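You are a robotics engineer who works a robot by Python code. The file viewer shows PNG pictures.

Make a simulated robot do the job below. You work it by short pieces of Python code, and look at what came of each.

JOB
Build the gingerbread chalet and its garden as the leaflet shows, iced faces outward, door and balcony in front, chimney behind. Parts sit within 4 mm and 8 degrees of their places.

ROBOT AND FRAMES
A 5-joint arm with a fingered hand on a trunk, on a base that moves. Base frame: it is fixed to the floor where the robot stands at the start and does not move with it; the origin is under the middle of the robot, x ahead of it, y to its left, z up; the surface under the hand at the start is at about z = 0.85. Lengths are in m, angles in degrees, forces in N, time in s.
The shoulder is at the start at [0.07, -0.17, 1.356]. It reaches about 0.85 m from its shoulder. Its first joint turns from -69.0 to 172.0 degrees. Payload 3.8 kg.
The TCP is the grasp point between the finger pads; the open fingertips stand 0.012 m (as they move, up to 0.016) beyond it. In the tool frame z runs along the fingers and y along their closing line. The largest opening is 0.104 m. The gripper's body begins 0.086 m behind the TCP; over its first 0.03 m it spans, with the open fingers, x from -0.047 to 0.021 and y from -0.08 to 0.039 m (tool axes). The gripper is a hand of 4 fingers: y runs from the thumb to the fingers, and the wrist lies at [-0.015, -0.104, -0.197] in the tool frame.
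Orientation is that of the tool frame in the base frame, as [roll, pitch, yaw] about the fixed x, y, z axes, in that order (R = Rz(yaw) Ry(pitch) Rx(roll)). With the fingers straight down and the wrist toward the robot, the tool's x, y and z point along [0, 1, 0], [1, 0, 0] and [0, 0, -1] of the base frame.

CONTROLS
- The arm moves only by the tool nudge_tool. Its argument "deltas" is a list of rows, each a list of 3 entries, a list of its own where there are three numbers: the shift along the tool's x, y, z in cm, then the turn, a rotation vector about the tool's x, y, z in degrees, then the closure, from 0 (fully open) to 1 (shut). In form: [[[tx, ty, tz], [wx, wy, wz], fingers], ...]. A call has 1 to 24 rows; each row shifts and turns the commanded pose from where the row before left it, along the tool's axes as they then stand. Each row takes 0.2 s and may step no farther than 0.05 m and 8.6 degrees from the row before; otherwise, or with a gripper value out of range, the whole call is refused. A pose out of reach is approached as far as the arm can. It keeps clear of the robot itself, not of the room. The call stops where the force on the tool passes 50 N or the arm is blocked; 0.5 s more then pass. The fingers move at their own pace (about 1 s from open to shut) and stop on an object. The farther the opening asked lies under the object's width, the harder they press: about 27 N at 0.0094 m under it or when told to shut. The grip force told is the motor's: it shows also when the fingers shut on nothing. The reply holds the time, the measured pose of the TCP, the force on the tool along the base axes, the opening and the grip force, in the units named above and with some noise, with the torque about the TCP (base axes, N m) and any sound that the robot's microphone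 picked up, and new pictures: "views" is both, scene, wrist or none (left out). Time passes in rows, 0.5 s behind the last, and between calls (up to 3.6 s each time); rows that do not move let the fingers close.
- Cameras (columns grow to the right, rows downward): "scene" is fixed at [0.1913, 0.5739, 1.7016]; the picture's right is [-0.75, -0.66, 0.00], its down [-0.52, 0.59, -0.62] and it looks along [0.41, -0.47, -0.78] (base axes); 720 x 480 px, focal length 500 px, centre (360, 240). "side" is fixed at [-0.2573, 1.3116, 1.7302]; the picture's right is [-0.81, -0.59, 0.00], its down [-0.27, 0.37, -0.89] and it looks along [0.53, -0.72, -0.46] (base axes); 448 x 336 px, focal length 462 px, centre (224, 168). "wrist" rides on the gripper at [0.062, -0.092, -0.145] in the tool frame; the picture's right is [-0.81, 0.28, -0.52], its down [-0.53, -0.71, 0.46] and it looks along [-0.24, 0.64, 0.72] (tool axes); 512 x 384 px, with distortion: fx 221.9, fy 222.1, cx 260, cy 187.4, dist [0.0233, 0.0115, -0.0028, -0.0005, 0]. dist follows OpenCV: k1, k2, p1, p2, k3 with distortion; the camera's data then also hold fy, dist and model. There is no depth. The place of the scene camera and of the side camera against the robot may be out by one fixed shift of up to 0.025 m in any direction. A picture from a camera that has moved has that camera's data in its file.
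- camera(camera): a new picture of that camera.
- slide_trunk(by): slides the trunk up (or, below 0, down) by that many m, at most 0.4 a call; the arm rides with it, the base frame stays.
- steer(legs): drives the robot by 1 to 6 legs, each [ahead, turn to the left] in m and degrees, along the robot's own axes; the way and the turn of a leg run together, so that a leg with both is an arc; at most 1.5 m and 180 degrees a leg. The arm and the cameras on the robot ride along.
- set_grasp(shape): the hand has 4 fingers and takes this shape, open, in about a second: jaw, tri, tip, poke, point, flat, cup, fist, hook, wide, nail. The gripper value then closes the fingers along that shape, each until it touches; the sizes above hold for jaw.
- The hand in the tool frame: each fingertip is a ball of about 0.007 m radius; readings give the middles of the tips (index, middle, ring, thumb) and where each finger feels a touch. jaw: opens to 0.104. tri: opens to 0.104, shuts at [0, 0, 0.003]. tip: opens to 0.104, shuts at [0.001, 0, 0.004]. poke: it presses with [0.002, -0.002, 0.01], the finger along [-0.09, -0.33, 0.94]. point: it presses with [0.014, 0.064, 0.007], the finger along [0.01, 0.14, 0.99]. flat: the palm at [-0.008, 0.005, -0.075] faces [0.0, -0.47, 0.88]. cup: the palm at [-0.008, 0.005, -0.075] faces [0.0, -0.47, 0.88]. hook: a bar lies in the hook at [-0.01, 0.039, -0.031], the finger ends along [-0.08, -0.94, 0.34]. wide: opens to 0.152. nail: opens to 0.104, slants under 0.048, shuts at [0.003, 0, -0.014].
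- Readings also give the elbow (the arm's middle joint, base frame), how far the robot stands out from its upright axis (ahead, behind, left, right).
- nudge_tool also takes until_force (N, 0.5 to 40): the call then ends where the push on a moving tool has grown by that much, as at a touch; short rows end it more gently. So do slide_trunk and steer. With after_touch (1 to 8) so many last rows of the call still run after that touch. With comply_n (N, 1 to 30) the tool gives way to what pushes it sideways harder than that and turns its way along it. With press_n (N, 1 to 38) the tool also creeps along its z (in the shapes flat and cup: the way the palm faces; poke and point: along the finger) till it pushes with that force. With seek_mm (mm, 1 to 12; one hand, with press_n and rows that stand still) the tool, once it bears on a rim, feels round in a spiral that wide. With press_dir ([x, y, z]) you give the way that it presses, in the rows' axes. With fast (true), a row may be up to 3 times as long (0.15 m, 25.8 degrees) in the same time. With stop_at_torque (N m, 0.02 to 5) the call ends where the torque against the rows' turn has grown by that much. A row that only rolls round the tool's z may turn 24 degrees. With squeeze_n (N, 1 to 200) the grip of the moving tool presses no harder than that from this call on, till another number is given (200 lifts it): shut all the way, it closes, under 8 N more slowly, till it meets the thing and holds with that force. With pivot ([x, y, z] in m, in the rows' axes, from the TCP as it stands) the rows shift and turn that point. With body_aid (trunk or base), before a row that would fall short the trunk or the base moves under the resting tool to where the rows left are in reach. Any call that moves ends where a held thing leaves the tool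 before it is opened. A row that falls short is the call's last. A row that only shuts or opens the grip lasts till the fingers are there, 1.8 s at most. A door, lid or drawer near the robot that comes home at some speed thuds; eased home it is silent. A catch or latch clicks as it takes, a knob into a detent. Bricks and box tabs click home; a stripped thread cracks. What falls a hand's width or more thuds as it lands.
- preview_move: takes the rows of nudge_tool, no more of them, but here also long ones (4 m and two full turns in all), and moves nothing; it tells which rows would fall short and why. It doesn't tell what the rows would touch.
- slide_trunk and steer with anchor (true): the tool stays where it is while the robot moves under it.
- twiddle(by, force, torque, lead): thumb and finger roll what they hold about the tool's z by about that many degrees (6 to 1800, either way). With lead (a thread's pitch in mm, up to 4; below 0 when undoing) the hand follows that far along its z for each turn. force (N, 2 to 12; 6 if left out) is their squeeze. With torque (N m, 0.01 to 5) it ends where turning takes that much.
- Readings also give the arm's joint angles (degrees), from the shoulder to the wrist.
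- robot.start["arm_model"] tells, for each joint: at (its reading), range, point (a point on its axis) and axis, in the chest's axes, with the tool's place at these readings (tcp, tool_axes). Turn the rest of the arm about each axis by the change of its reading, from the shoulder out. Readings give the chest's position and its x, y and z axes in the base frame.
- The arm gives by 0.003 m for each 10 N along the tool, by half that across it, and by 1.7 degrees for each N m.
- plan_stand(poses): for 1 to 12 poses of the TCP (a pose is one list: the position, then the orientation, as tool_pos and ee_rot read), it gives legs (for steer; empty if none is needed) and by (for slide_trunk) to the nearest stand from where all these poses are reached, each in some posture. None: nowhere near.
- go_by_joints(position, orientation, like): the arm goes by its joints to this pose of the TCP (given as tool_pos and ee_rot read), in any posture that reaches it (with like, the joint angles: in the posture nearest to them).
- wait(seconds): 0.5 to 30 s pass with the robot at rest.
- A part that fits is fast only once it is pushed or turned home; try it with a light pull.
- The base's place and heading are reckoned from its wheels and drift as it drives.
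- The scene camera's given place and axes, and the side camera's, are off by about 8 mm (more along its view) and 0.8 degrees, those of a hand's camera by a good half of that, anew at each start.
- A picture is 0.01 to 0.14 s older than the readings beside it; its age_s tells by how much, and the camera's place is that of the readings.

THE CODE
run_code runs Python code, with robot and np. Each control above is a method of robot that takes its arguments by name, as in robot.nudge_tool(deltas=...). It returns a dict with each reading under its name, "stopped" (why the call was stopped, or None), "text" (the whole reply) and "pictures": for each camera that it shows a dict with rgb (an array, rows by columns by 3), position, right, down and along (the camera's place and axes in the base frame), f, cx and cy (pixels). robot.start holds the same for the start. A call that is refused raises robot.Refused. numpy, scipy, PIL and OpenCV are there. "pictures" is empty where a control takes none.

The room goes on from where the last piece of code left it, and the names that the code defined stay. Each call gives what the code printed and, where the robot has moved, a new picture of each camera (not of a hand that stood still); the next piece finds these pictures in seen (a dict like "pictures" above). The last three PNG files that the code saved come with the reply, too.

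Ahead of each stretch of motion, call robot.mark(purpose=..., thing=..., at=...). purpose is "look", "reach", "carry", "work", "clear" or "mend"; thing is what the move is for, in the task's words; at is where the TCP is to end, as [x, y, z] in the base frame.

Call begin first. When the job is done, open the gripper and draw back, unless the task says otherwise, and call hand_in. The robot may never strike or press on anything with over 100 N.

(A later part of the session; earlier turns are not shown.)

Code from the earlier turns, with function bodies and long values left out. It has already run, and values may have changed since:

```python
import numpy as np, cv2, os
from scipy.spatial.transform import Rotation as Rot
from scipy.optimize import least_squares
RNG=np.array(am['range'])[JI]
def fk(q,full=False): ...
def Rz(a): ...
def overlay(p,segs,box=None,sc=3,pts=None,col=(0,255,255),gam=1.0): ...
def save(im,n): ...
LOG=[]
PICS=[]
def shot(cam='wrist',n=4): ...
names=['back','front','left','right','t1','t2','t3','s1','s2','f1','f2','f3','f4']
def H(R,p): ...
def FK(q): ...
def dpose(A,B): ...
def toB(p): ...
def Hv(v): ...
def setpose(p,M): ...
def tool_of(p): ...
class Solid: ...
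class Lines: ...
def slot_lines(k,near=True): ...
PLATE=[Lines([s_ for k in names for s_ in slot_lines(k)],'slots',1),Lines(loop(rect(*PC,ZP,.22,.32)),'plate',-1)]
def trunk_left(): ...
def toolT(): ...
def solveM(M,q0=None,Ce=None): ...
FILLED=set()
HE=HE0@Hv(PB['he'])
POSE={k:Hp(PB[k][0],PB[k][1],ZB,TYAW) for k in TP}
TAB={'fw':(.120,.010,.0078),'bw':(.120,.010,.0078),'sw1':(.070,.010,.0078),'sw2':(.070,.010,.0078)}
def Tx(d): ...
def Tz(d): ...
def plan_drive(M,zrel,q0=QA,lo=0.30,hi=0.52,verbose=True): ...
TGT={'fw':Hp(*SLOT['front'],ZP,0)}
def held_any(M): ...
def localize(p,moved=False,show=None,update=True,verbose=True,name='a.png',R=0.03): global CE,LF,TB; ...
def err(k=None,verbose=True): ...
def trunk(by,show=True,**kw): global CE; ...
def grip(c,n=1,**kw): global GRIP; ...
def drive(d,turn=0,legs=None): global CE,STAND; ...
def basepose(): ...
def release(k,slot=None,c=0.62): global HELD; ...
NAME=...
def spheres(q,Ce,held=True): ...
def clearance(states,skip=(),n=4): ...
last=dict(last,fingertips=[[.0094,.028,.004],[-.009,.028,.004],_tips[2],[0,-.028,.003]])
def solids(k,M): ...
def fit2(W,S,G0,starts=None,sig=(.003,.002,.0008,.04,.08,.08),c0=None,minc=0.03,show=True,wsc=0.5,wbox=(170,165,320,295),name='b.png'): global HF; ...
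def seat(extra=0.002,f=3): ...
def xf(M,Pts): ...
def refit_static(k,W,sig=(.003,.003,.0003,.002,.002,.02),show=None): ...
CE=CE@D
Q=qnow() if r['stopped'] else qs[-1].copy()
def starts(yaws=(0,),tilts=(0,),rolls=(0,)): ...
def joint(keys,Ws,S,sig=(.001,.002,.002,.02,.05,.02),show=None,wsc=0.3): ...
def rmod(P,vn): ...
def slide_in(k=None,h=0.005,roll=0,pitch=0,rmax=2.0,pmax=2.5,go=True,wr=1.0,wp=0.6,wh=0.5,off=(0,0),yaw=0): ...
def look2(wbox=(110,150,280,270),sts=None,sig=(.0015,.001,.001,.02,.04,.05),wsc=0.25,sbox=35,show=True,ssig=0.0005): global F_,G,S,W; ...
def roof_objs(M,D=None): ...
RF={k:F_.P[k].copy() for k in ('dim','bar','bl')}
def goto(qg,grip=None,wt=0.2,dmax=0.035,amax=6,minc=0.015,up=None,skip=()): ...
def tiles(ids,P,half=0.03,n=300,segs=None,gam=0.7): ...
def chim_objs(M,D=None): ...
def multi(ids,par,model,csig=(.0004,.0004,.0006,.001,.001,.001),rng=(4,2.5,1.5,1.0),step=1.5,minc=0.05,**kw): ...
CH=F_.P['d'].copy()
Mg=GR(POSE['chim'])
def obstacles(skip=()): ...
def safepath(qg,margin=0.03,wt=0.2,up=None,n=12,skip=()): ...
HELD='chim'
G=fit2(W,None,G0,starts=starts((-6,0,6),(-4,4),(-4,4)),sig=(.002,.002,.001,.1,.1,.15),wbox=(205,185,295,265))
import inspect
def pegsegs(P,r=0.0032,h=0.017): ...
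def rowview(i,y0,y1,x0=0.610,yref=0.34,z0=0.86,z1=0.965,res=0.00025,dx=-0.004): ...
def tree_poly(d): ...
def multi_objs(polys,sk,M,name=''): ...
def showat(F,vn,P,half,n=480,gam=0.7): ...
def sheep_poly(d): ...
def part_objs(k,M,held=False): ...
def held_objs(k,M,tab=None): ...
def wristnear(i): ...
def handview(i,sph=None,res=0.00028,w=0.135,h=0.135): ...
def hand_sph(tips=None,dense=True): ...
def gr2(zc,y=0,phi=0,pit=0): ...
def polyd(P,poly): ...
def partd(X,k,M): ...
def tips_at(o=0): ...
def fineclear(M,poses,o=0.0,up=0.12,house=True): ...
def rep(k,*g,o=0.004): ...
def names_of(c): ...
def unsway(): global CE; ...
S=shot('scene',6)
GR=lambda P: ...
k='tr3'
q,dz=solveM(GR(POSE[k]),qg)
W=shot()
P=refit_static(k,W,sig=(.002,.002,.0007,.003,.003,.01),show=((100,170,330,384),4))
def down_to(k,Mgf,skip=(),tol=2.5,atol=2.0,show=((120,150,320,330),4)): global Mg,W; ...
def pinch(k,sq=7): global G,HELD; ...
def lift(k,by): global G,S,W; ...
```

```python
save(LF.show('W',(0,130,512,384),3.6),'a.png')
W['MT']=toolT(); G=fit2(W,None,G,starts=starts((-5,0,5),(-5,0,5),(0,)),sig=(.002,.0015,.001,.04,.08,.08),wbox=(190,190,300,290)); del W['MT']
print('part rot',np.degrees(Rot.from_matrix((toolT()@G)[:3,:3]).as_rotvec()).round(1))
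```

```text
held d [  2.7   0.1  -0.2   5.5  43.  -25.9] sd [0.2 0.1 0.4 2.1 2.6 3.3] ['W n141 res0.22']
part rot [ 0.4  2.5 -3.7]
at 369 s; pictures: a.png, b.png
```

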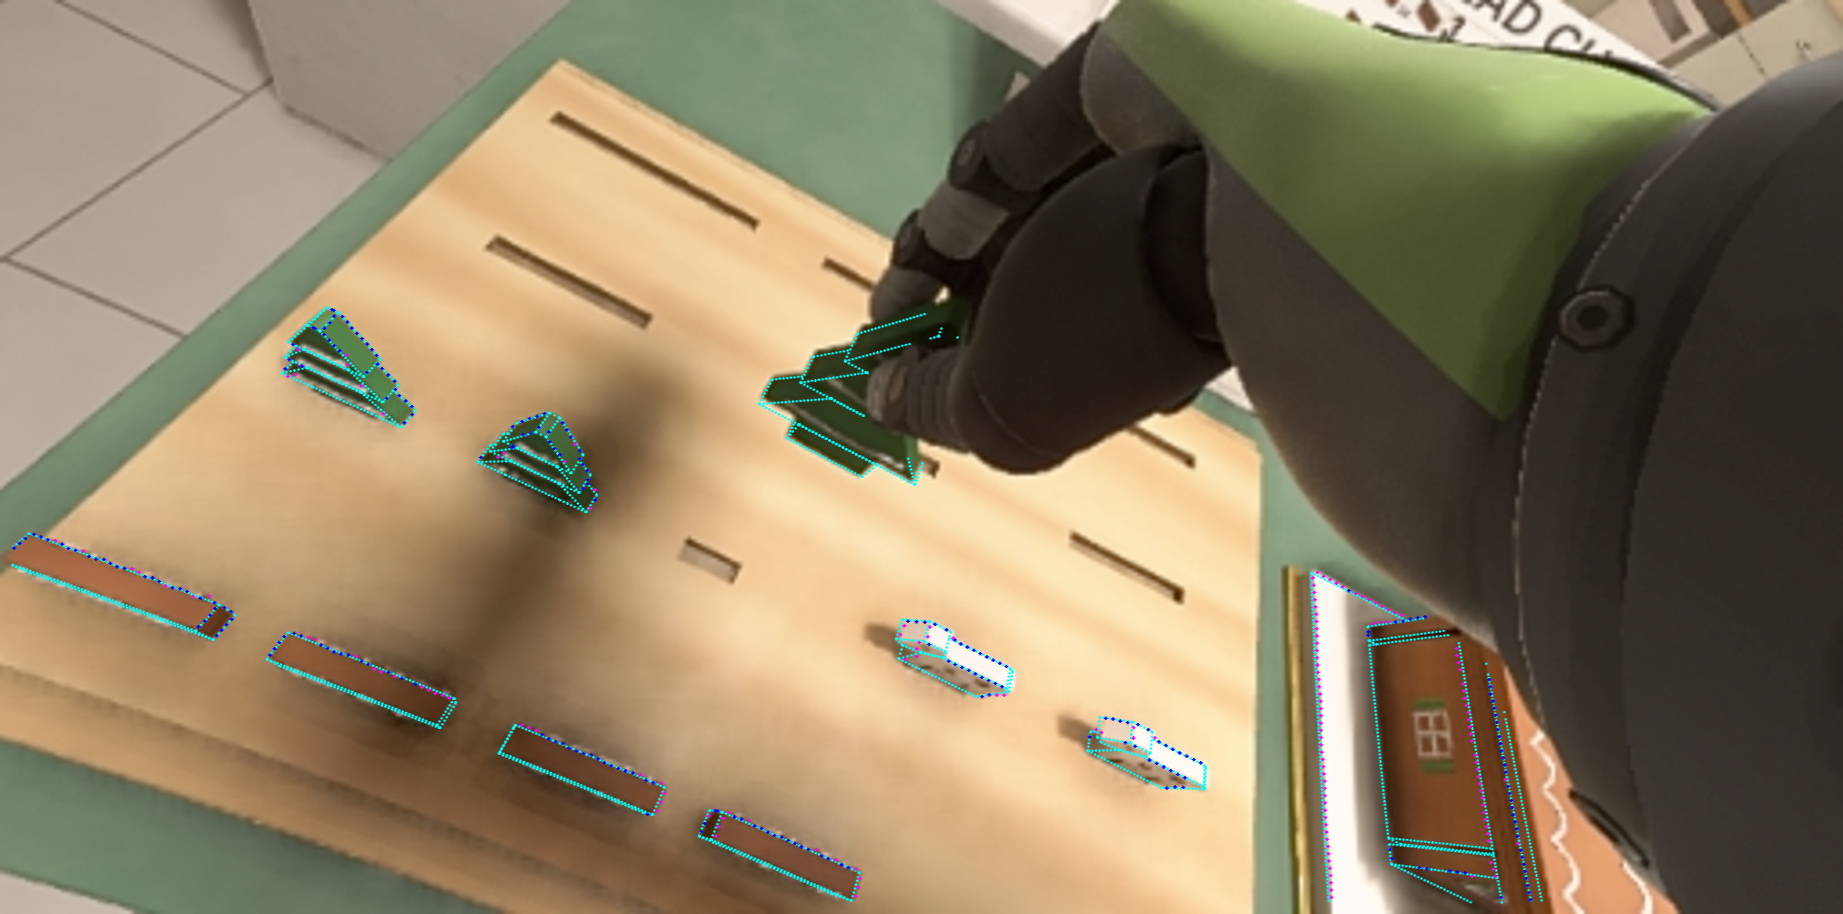

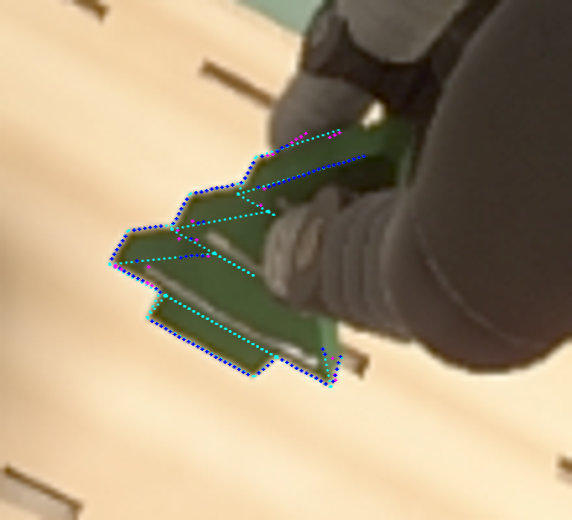

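```python
src=inspect.getsource(localize).replace("inl>0.6","inl>0.5"); exec(src)
def ride(d,minc=0.015,hd=88.3,xline=0.065):
    # straight leg with a slight turn that keeps the base parallel to the table
    b=basepose(); turn=float(np.clip((hd+np.sign(d)*np.degrees((b[0]-xline)/0.8))-b[3],-1.5,1.5)) if abs(d)>0.25 else 0
    if abs(turn)<0.7: turn=0
    assert clearance([(Q,CE@Tx(s_)@H(Rz(turn*s_/d),[0,0,0])) for s_ in np.linspace(0,d,max(3,int(abs(d)/0.02)))])>minc
    drive(d*1.008,turn); W=shot(); localize(W,True); unsway(); print('base',basepose()); return W
Mt=TGT[k]@np.linalg.inv(G); d,qg=plan_drive(Mt,-0.39,np.array([40,40,47,-70,67.]),0.48,0.59); print(basepose(),Rz(1.0).round(3))
```

```text
drive -0.616 q [ 35.  40.  50. -68.  67.] zrel -0.394 xrel 0.548 yrel -0.630
[ 0.09  -0.213  1.483 86.629] [[ 1.    -0.017  0.   ]
 [ 0.017  1.     0.   ]
 [ 0.     0.     1.   ]]
at 369 s; pictures: none, as the robot has not moved
```

```python
W=ride(d); G=fit2(W,None,G,starts=starts((-3,0,3),(-3,0,3),(0,)),sig=(.002,.0015,.001,.04,.08,.08),wbox=(190,190,300,290))
q,dz=solveM(TGT[k]@np.linalg.inv(G),qg); print(q.round(1),dz,fk(q)[0])
```

```text
clear: [('bar', 0.019, 20), ('slab-1', 0.029, 21), ('slab1', 0.029, 20), ('rail', 0.069, 23)]
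drove [-0.639  0.003] -0.8  
coarse [527.8028  -0.006    0.0135   0.015 ] of 917
loc d [-4.7 13.8 -0.7  2.1  0.2  9.3] sd [0.1 0.1 0.1 0.4 0.6 0.3] n 1141 res 0.30 inl 0.67 | vs plan [-3.57 14.91 -0.17 -0.13 -0.15  0.48] tcp [ 0.5719 -0.3686  1.0959]
sway [ 0.1  1.3 -0.6]
base [ 0.048 -0.84   1.48  86.232]
held d [ 1.3 -2.1  0.2 15.4 36.4  1.2] sd [0.3 0.1 0.5 2.7 3.  3.1] ['W n150 res0.17']
Traceback (most recent call last):
  File "code210", line 2, in <module>
    q,dz=solveM(TGT[k]@np.linalg.inv(G),qg); print(q.round(1),dz,fk(q)[0])
         ~~~~~~^^^^^^^^^^^^^^^^^^^^^^^^^^^^
  File "code22", line 25, in solveM
    assert e<0.02,('no ik',e,q)
           ^^^^^^
AssertionError: ('no ik', np.float64(0.5332481608316186), array([ 44.2419,  43.8889,  61.5051, -84.7605,  58.9708]))
at 373 s; pictures: scene, wrist, side, b.png
```

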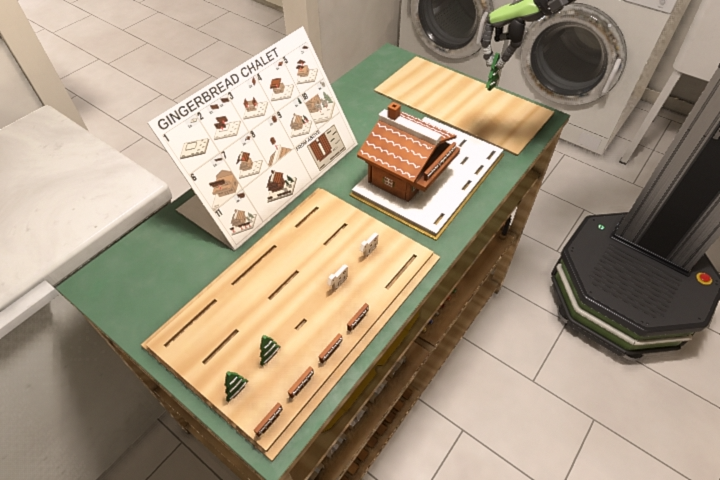

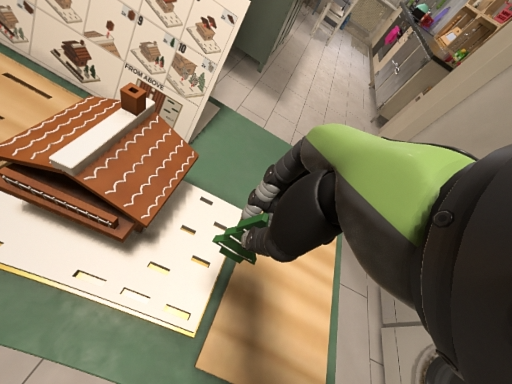

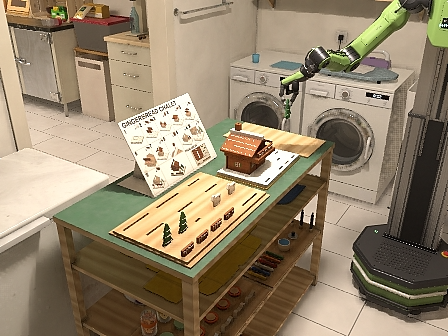

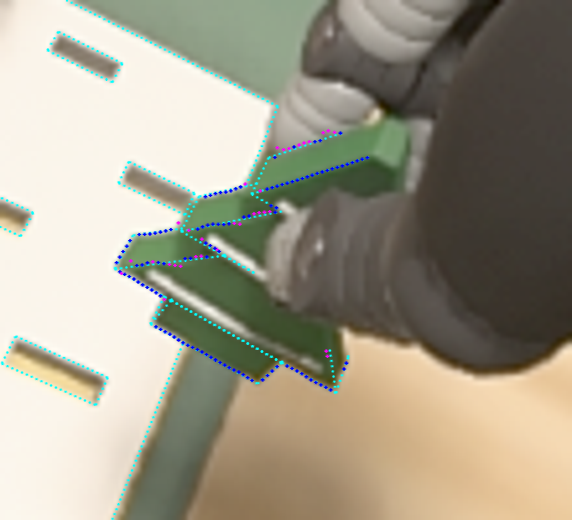

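```python
for r in LOG[-3:]: print(r['fingertips'],r['touch'],r['finger_gap'],r['grip_force'])
print(np.linalg.inv(G)[:3,3],xf(np.linalg.inv(G),np.array([t for t in last['touch'] if t is not None])))
def solve_tab(k,q0,zrel=None,wr=1.0,wp=0.6,wz=0.02,off=(0,0),roll=0,pitch=0,yaw=0):
    Ti=np.linalg.inv(TGT[k]); tb=np.array([0,0,-TAB[k][1]])
    def st(q): D=Ti@CE@FK(q)@G; return xf(D,tb),np.degrees(Rot.from_matrix(D[:3,:3]).as_rotvec())
    def f(q):
        p,r=st(q); return np.r_[(p[:2]-off)*1e4,(fk(q)[0][2]-zrel)*1e3*wz,(r[0]-roll)*wr,(r[1]-pitch)*wp,(r[2]-yaw)*4]
    r=least_squares(f,q0,bounds=(RNG[:,0]+2,RNG[:,1]-2)); p,rr=st(r.x); print('tab',(p*1000).round(1),'rot',rr.round(2),'q',r.x.round(1),'zrel %.3f'%fk(r.x)[0][2]); return r.x
for z in (-0.39,-0.33,-0.28): q=solve_tab(k,qg,z,wz=0.1)
```

```text
[[0.0091, 0.0089, 0.0038], [-0.0082, 0.0079, 0.004], [-0.025, -0.0069, -0.0565], [-0.0004, -0.0108, 0.0038]] [[0.0093, 0.0037, 0.0032], [-0.0089, 0.0031, 0.0039], None, [0.0008, -0.0039, 0.0029]] 0.0041 6.9
[[0.0091, 0.0089, 0.0038], [-0.0075, 0.007, 0.0034], [-0.0249, -0.0043, -0.0654], [-0.0002, -0.0097, 0.0029]] [[0.0098, 0.0035, 0.0034], [-0.0088, 0.0019, 0.0039], None, [0.0004, -0.0061, 0.0028]] 0.0034 7.5
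[[0.0083, 0.0087, 0.0035], [-0.0075, 0.007, 0.0034], [-0.0245, -0.0038, -0.0665], [-0.0001, -0.0108, 0.002]] [[0.0098, 0.0031, 0.0031], [-0.0078, 0.0014, 0.0037], None, [-0.0003, -0.0048, 0.0032]] 0.0028 6.8
[-0.0015  0.0014  0.0509] [[ 0.0012  0.0116  0.0492]
 [ 0.0007 -0.0059  0.0465]
 [-0.006   0.0012  0.0473]]
tab [ -0.  -0. 168.] rot [1.76 3.66 0.07] q [ 41.4  39.9  43.8 -65.9  63.8] zrel -0.381
tab [ -0.   -0.  221.9] rot [1.   2.04 0.04] q [ 41.6  41.7  53.3 -75.3  62.3] zrel -0.327
tab [ -0.   -0.  269.8] rot [0.74 1.33 0.03] q [ 44.1  43.1  58.3 -82.   59.9] zrel -0.280
at 373 s; pictures: none, as the robot has not moved
```

```python
look2(wbox=(195,195,295,285),sts=starts((-4,0,4),(-3,0,3)),sig=(.002,.002,.001,.03,.05,.05),sbox=32,ssig=0.0007)
print(np.linalg.inv(G)[:3,3],xf(np.linalg.inv(G),np.array([t for t in last['touch'] if t is not None])),xf(np.linalg.inv(G),np.array(last['fingertips'])))
```

```text
loc d [ 0.  -0.  -0.7  2.1  0.2  0. ] sd [0.1 0.1 0.1 0.4 0.6 0.3] n 1142 res 0.30 inl 0.67 | vs plan [ 0.09  1.26 -0.59 -0.06  0.01  0.  ] tcp [ 0.5719 -0.3686  1.0959]
held d [-0.3  0.2  0.2 -1.8 -3.4 -0.8] sd [0.3 0.2 0.4 3.2 3.5 3.2] score [101.  35.]
tab bottom vs slot mm (across,along,up) [-145.19  -53.2   163.78] rot deg [ 1.16  4.22 -3.98]
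[-0.0012  0.0012  0.0507] [[ 0.0015  0.0115  0.0489]
 [ 0.001  -0.006   0.0462]
 [-0.0057  0.001   0.0471]] [[ 0.0072  0.0103  0.0488]
 [ 0.0065 -0.0054  0.047 ]
 [-0.0077 -0.0311  0.1135]
 [-0.0118  0.0007  0.0479]]
at 373 s; pictures: b.png
```

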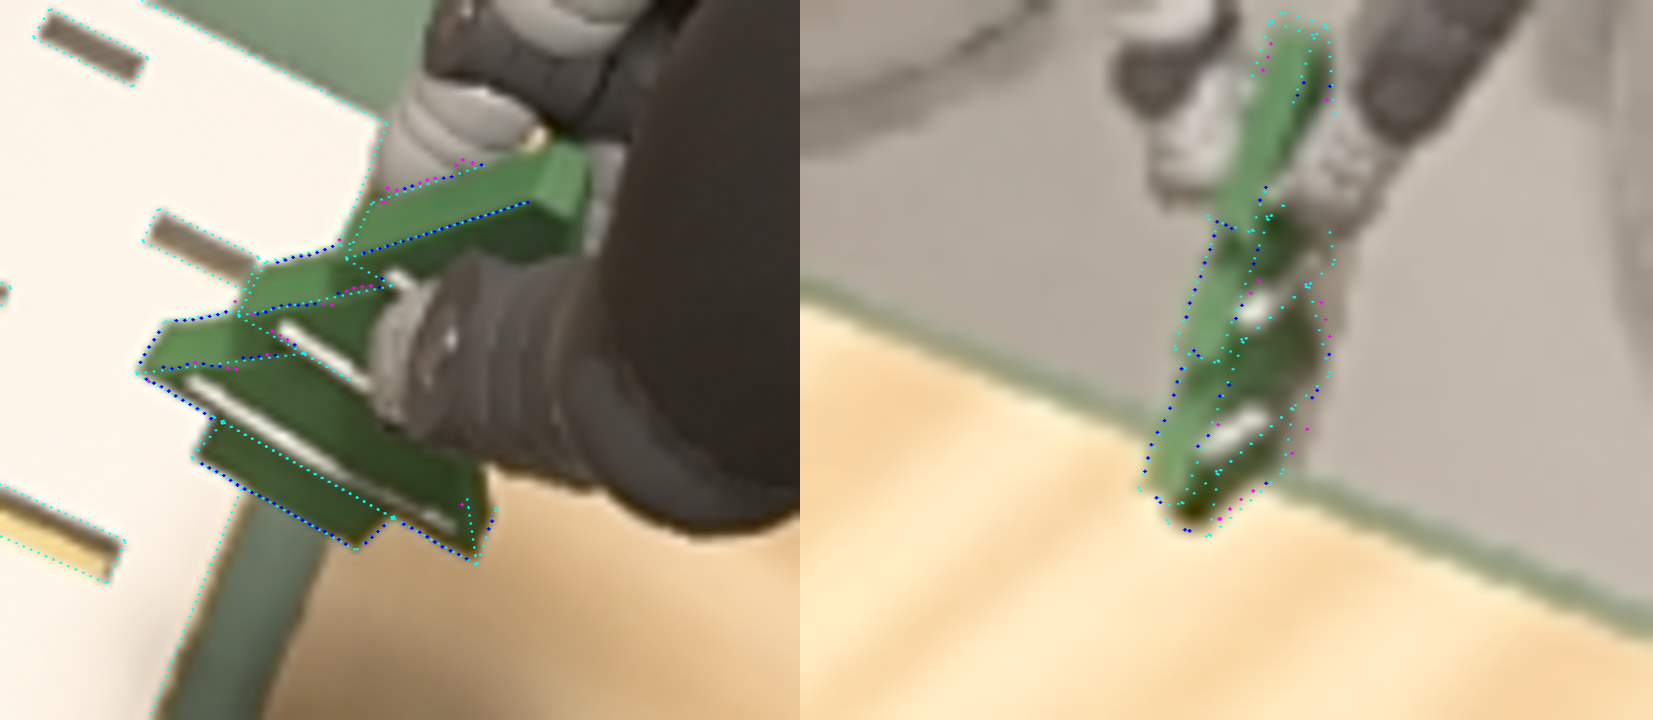

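```python
unsway(); q=solve_tab(k,qg,-0.32,wz=0.1)
goto(q,dmax=0.025,amax=4); look2(wbox=(195,195,295,285),sts=starts((-3,0,3),(-2,0,2)),sig=(.0015,.0015,.001,.03,.04,.04),sbox=32,ssig=0.0007)
```

```text
sway [ 0.1  1.3 -0.6]
tab [ -0.   -0.  231.4] rot [0.81 1.62 0.03] q [ 41.9  42.   54.5 -76.7  61.8] zrel -0.318
clear: [('slab-1', 0.115, 1), ('chim', 0.123, 9), ('rail', 0.135, 1), ('deck', 0.138, 0)]
arm 9 rows; joints-cmd [-0.2  0.1  0.1 -0.   0.2] F [-1.5, 0.6, 0.3] gap 0.0028 
loc d [ 1.2  1.5 -2.7 -3.8  0.8 -4.8] sd [0.2 0.1 0.1 0.5 0.7 0.7] n 673 res 0.30 inl 0.73 | vs plan [ 0.83  1.05 -2.67 -0.37 -0.03 -0.33] tcp [ 0.715  -0.3139  1.1609]
held d [ -2.1   1.7   0.2 -27.7 -34.5  -0.5] sd [0.3 0.1 0.4 1.9 2.1 3. ] score [115.  42.]
tab bottom vs slot mm (across,along,up) [  0.92   0.65 229.  ] rot deg [-1.15 -0.38 -0.32]
at 375 s; pictures: scene, wrist, side, b.png
```

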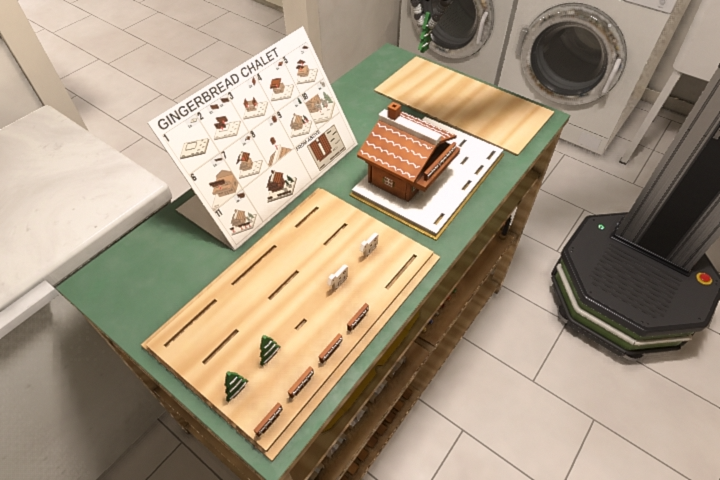

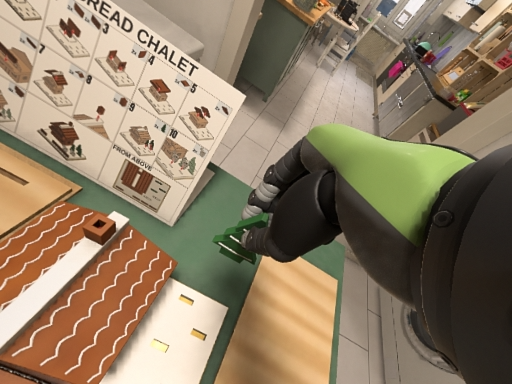

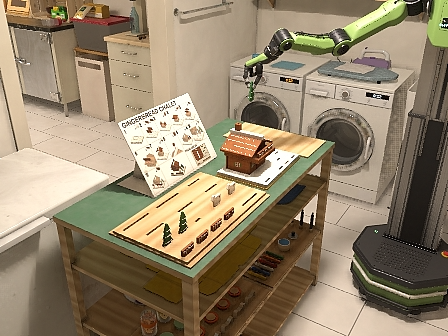

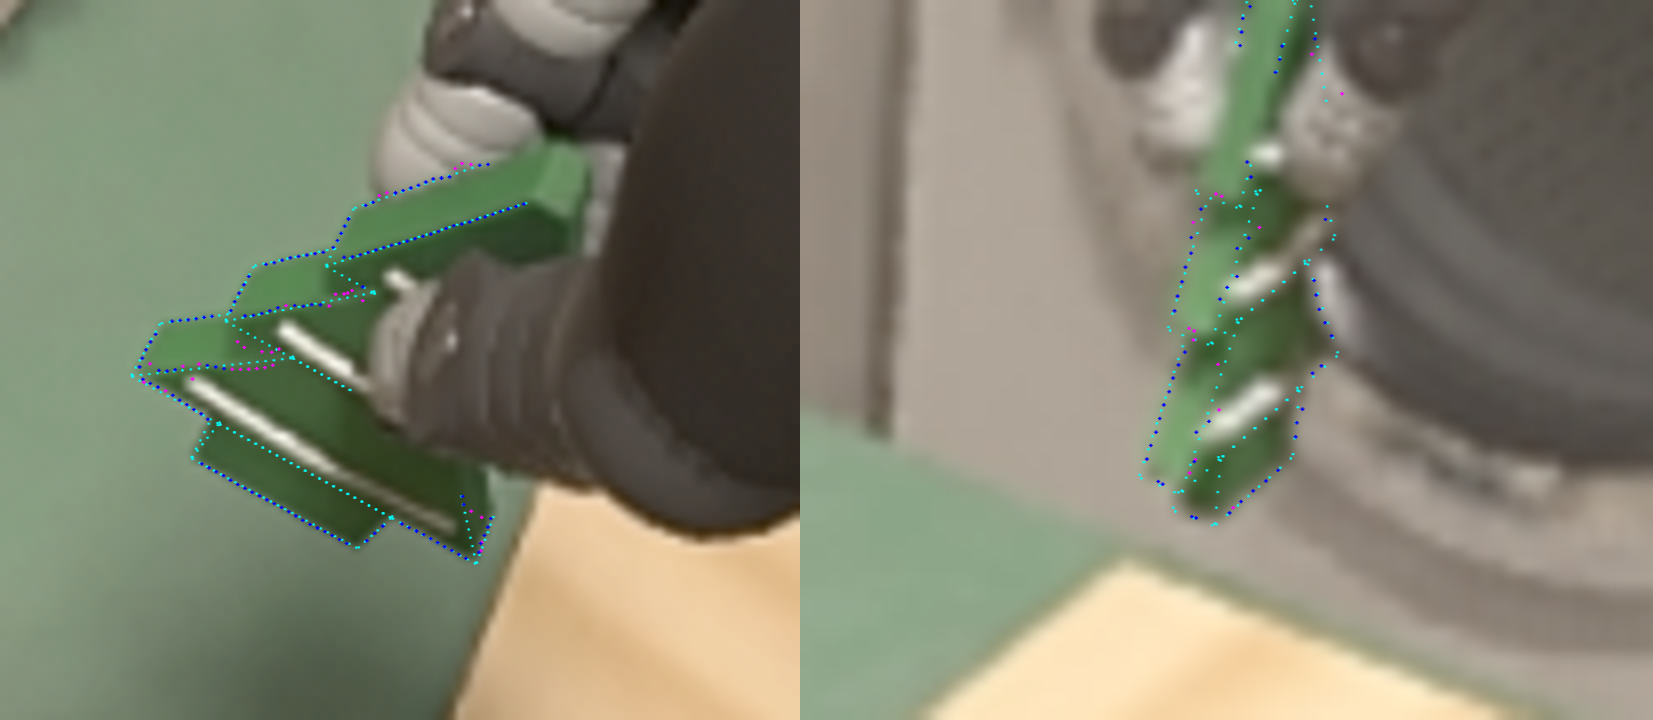

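```python
_sph0=spheres
def spheres(q,Ce,held=True):
    p,R,pts=fk(q,True); S=[]
    for a,b,r in((pts[1],pts[2],.055),(pts[2],pts[3],.045)): S+=[(*(a+t*(b-a)),r) for t in np.linspace(0,1,7)]
    loc=np.vstack([[(-.015,-.104,-.197,.05),(-.015,-.07,-.15,.045),(.062,-.092,-.15,.03)],hand_sph()])
    S+=list(np.c_[p+loc[:,:3]@R.T,loc[:,3]])
    if held and HELD:
        for o in held_any(H(R,p)@G):
            if isinstance(o,Solid): S+=[(*v,0) for v in o.V]+[(*v,0) for v in o.V[o.Ed].mean(1)]
    S=np.array(S); S[:,:3]=S[:,:3]@Ce[:3,:3].T+Ce[:3,3]; return S
def lower(h=0.006,minc=0.004):
    tb,_=err(verbose=False); dz=h-tb[2]; assert clearance([(Q,Tz(s_)@CE) for s_ in np.linspace(0,dz,25)])>minc; trunk(dz)
L2=lambda **kw:look2(**{**dict(wbox=(195,195,295,285),sts=starts((-3,0,3),(-2,0,2)),sig=(.0015,.0015,.001,.03,.04,.04),sbox=32,ssig=0.0006),**kw})
lower(); L2()
```

```text
clear: [('table', 0.005, 24), ('slab-1', 0.019, 16), ('deck', 0.036, 18), ('bw', 0.04, 20)]
trunk -0.2230 F [-0.3, -0.2, 0.6] M [0.0, -0.03, 0.0] gap 0.0028 up left 0.227  
loc d [-0.5 -1.5  0.  -1.5  1.   3.2] sd [0.  0.  0.  0.4 0.6 0.5] n 545 res 0.19 inl 0.86 | vs plan [-0.02 -1.04  3.51  0.32 -0.03  0.15] tcp [ 0.715  -0.315   0.9414]
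held d [ 0.2  0.3 -0.5 -5.6  2.3 -5.2] sd [0.3 0.1 0.4 2.1 2.6 3.5] score [89.  3.]
tab bottom vs slot mm (across,along,up) [ 1.03 -0.05  8.97] rot deg [-1.15 -0.27 -0.47]
at 378 s; pictures: scene, wrist, side, b.png
```

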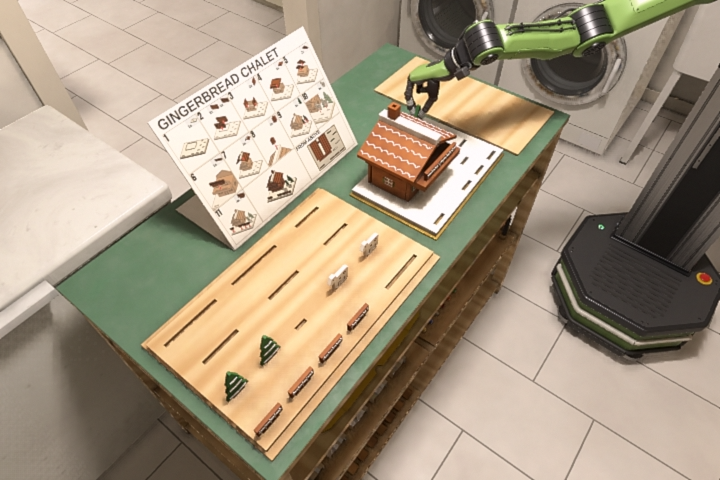

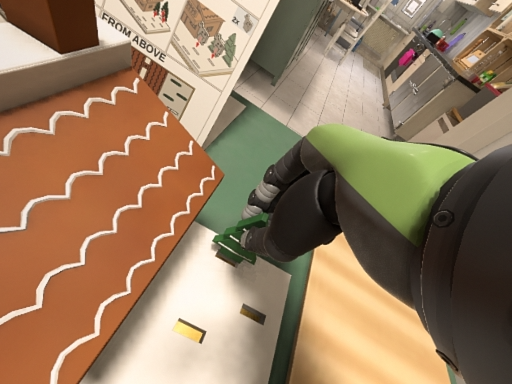

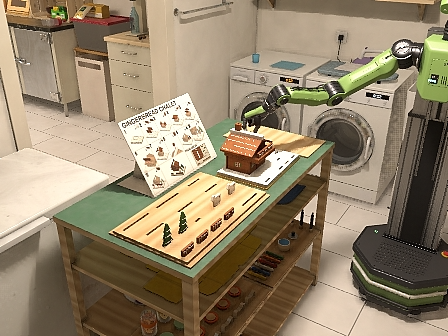

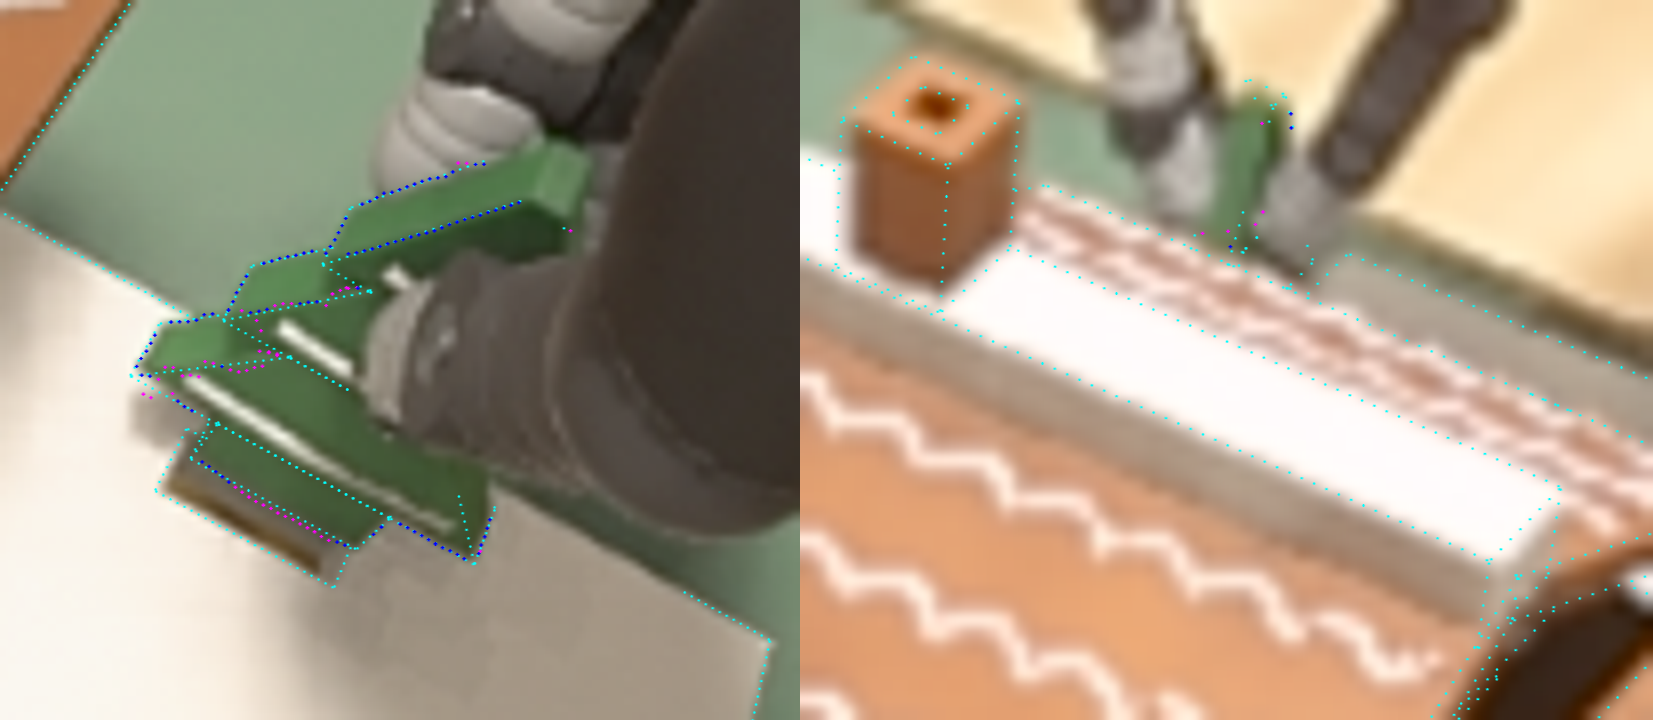

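```python
slide_in(h=0.005,roll=-1.0); W=shot(); localize(W); tb,r=err()
if np.abs(tb[:2]).max()<0.0008: W=seat(0.002,2.5); L2()
```

```text
slide_in -> [0. 0. 5.] [-1.23 -0.47 -0.  ] [ 41.1  42.   55.  -76.3  62.1]
arm 3 rows; joints-cmd [ 0.4 -0.1 -0.7  0.2 -0.2] F [0.1, 0.0, 0.4] gap 0.0028 
loc d [-0.5  0.1 -1.3  3.5 -5.2  1.7] sd [0.  0.  0.  0.3 0.6 0.5] n 542 res 0.20 inl 0.81 | vs plan [-0.03 -0.05 -1.6   0.11 -0.09  0.04] tcp [ 0.7137 -0.3149  0.9358]
tab bottom vs slot mm (across,along,up) [0.07 0.07 3.38] rot deg [-1.12 -0.56  0.04]
trunk -0.0173 F [0.2, 0.3, -0.1] M [-0.04, 0.0, 0.0] gap 0.0028 up left 0.244  
loc d [ 0.4 -0.2 -0.5  3.7 -1.9 -0.1] sd [0.  0.  0.1 0.4 1.  0.5] n 457 res 0.16 inl 0.94 | vs plan [ 0.9  -0.4   0.71  0.03  0.12 -0.06] tcp [ 0.7146 -0.3153  0.9192]
tab bottom vs slot mm (across,along,up) [  0.84  -0.3  -13.19] rot deg [-1.09 -0.44 -0.02]
loc d [ 0.  -0.  -0.5  3.7 -2.  -0. ] sd [0.  0.  0.1 0.4 1.  0.5] n 457 res 0.15 inl 0.94 | vs plan [ 0.01 -0.   -0.01 -0.01 -0.   -0.  ] tcp [ 0.7146 -0.3153  0.9192]
held d [  1.   -0.1  -1.   -1.8 -14.6  24.2] sd [0.3 0.1 0.4 1.9 2.3 3.5] score [90.  2.]
tab bottom vs slot mm (across,along,up) [  2.76  -0.56 -14.16] rot deg [-1.2  -1.27  1.37]
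at 381 s; pictures: scene, wrist, side, b.png
```

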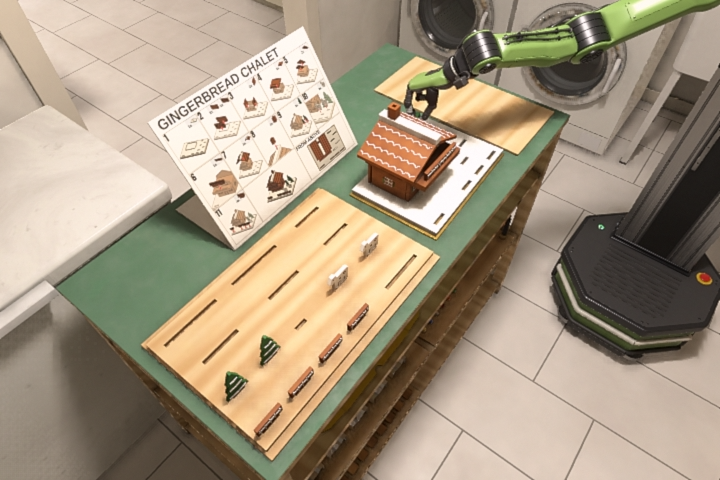

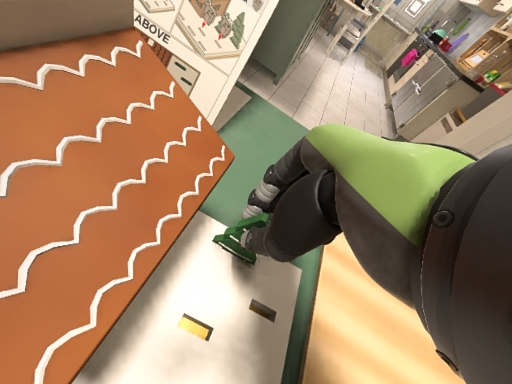

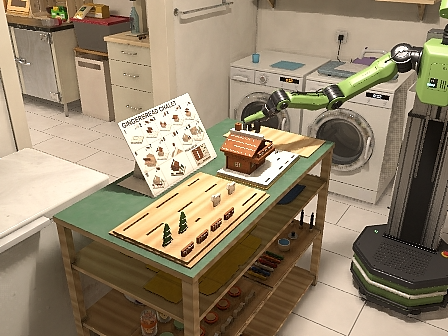

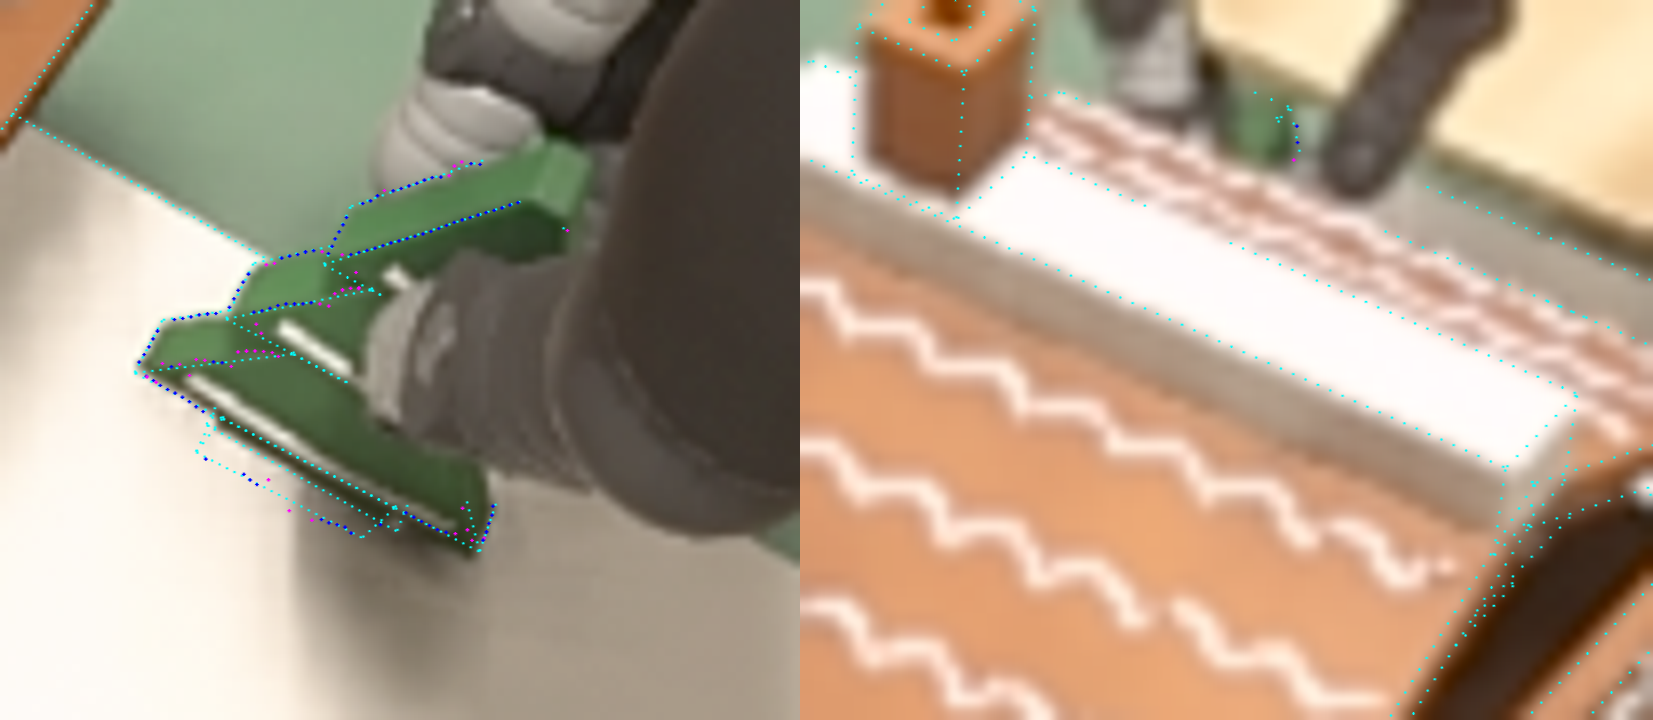

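```python
G=G_prev if False else G
r=trunk(-0.004,until_force=2.0); W=shot(); localize(W); err(); save(overlay(setpose(W,W['MT']@HE),slot_lines('t1'),(195,195,295,285),8,gam=0.7),'b.png')
```

```text
trunk -0.0040 F [0.0, -0.1, -0.1] M [0.03, 0.0, 0.01] gap 0.0031 up left 0.243 STOP after -0.0021: the force on the tool changed by as much as was asked; the c 
loc d [ 0.2  0.  -0.4  3.6 -1.7 -0.6] sd [0.  0.  0.1 0.4 1.  0.5] n 460 res 0.15 inl 0.93 | vs plan [-0.73 -0.26  1.34 -0.01 -0.    0.01] tcp [ 0.7139 -0.3155  0.9185]
tab bottom vs slot mm (across,along,up) [  2.04  -0.84 -14.93] rot deg [-1.22 -1.27  1.38]
at 382 s; pictures: scene, wrist, side, b.png
```

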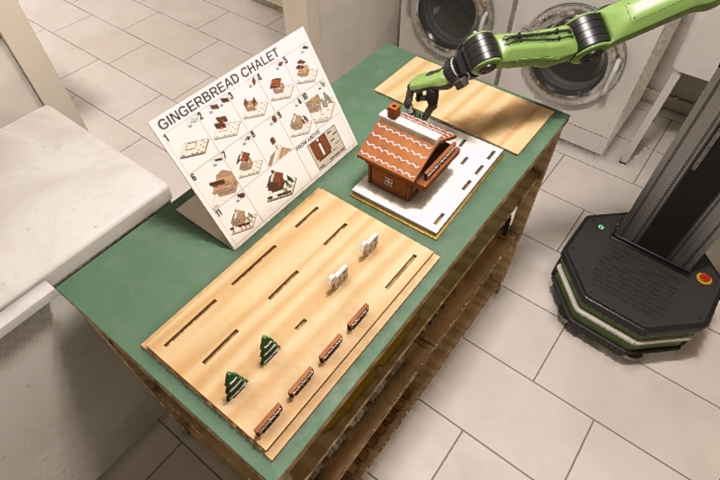

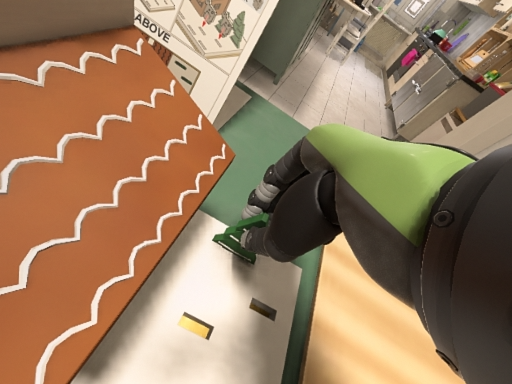

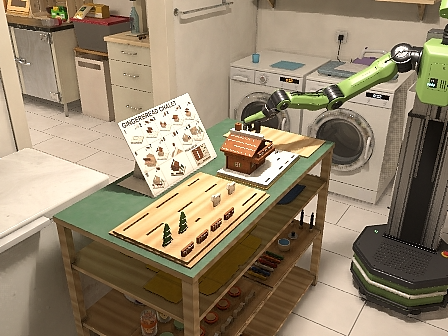

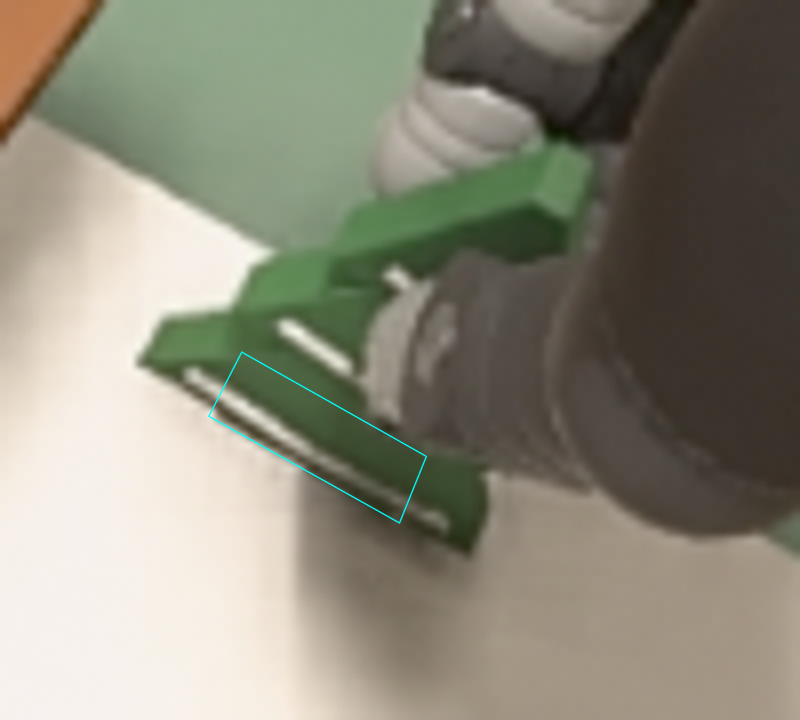

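```python
release(k,'t1',0.62); W0=shot(); localize(W0); trunk(0.16); W=shot(); localize(W); S=shot('scene',6)
o_=joint([k],[W0,W],S,sig=(.001,.0015,.001,.02,.08,.03)); POSE[k]=o_[k]
for k_ in ('tr2','tr1'):
    for zc in (0.029,0.047): rep(k_,zc,0,8,0)
```

```text
grip 0.62 gap 0.0388 Fg 0.2 F [-0.29, -0.16, 0.43] M [0.04, -0.02, -0.02] touch None  
loc d [-0.1 -0.  -0.2  3.9  0.8  1.4] sd [0.  0.  0.1 0.5 0.8 0.4] n 506 res 0.25 inl 0.82 | vs plan [-0.06  0.23 -0.19  0.01  0.16  0.08] tcp [ 0.7138 -0.3153  0.9183]
trunk 0.1600 F [0.6, 0.0, 0.1] M [-0.01, 0.0, -0.01] gap 0.0387 up left 0.083  
loc d [-1.1 -1.3  0.4  4.3 -5.3 -2.9] sd [0.1 0.1 0.1 0.4 0.6 0.5] n 647 res 0.40 inl 0.64 | vs plan [-1.13 -0.97  0.    0.04 -0.29 -0.12] tcp [ 0.7127 -0.3163  1.0783]
tr3 vs target [ 0.05  0.13 -0.62 -0.06 -0.47 -0.71] sd [0.2 0.1 0.3 1.8 2.7 5.4]
tr2 (0.029, 0, 8, 0) [('tr3', 16.9), ('slab-1', 23.3), ('deck', 40.5)] floor 20.7
tr2 (0.047, 0, 8, 0) [('tr3', 19.5), ('slab-1', 23.4), ('deck', 40.9)] floor 38.7
tr1 (0.029, 0, 8, 0) [('tr3', 16.2), ('tr2', 26.6), ('slab-1', 70.9)] floor 20.7
tr1 (0.047, 0, 8, 0) [('tr3', 22.0), ('tr2', 30.8), ('slab-1', 70.9)] floor 38.7
at 386 s; pictures: scene, wrist, side
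```

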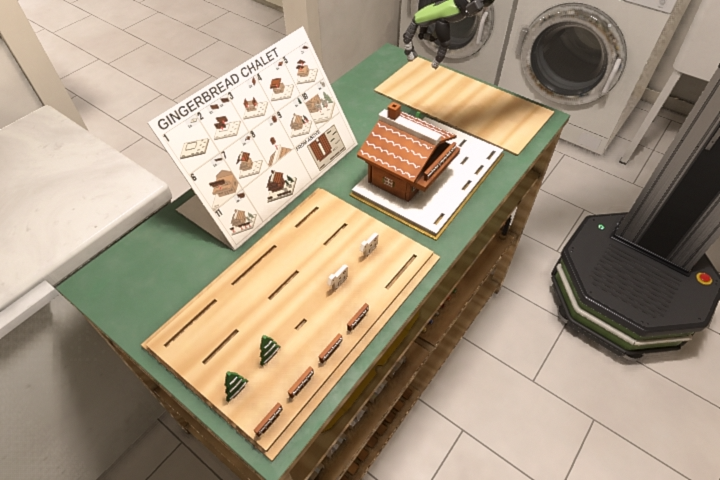

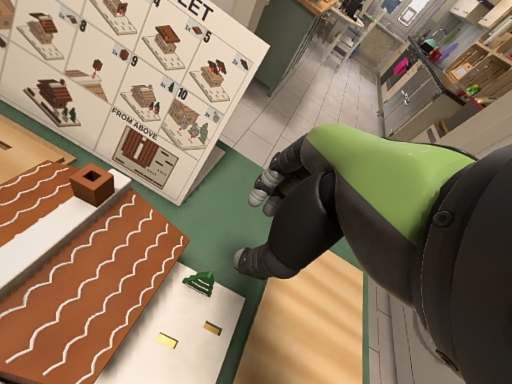

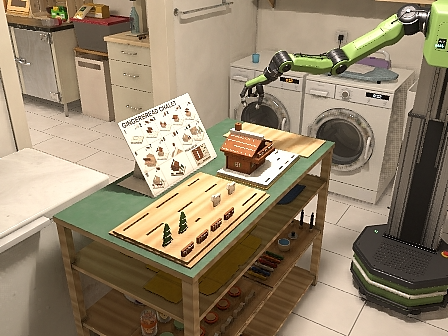

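```python
ids=[i for i in range(179,len(PICS)) if PICS[i]['cam']=='wrist' and 'MT' in PICS[i] and PICS[i]['MT'][1,3]<-0.1]; print([(i,PICS[i]['MT'][:3,3].round(3).tolist(),PICS[i]['map'][1]) for i in ids])
```

```text
[(179, [0.701, -0.18, 1.079], None), (186, [0.572, -0.369, 1.096], 'tr3'), (187, [0.572, -0.369, 1.096], 'tr3'), (189, [0.715, -0.314, 1.161], 'tr3'), (191, [0.715, -0.315, 0.941], 'tr3'), (193, [0.714, -0.315, 0.936], 'tr3'), (194, [0.715, -0.315, 0.919], 'tr3'), (195, [0.715, -0.315, 0.919], 'tr3'), (197, [0.714, -0.316, 0.918], 'tr3'), (198, [0.714, -0.315, 0.918], None), (199, [0.713, -0.316, 1.078], None)]
at 386 s; pictures: none, as the robot has not moved
```

```python
ids=[179,186,189,191,199,200]
par={'roof':(np.zeros(6),[.0015,.0015,.001,.01,.01,.01]),'chim':(np.zeros(6),[.0015,.0015,.0015,.01,.01,.05]),'dim':(np.zeros(3),[.0005,.0005,.0005]),'bar':(np.zeros(2),[.0005,.001]),'ch':(np.zeros(2),[.0003,.0005])}
def mod_(P,vn):
    D={'dim':RF['dim']+np.r_[P['dim'],0],'bar':RF['bar']+P['bar'],'bl':RF['bl']}
    o=roof_objs(POSE['roof']@Hv(P['roof']),D)+chim_objs(POSE['chim']@Hv(P['chim']),CH+np.r_[P['ch'],0])
    o+=[s_ for k_ in ('fw','sw1','sw2','bw','deck','rail','g1','g2') for s_ in solids(k_,POSE[k_])]
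    if vn in('186','189','191'):
        h_=held_objs('tr3',PICS[int(vn)]['MT']@G)
        for s_ in h_: s_.use=False
        o+=h_
    return o+[Lines([s_ for k_ in names if k_ not in FILLED for s_ in slot_lines(k_)],'slots',1),PLATE[1]]
F=multi(ids,par,mod_,csig=(.001,.001,.001,.0015,.0015,.002),rng=(2.5,1.5,1.0))
save(np.vstack([F.show('186',(0,70,230,340),3.5),F.show('199',(0,114,230,384),3.5)]),'a.png')
```

```text
roof [-0.6 -0.3  0.1  1.1 -7.5 -3.7] sd [0.1 0.1 0.2 0.7 1.  0.5]
chim [-0.1 -0.2  1.   1.4 -3.1  5.1] sd [0.1 0.1 0.2 2.7 2.4 1.7]
dim [-0.2 -0.1  0.3] sd [0.1 0.1 0.2]
bar [-0.1 -0.1] sd [0.1 0.1]
ch [-0.1  0. ] sd [0.  0.1]
[0.31, 0.23, 0.23, 0.12, 0.16, 0.33]
at 386 s; pictures: a.png
```

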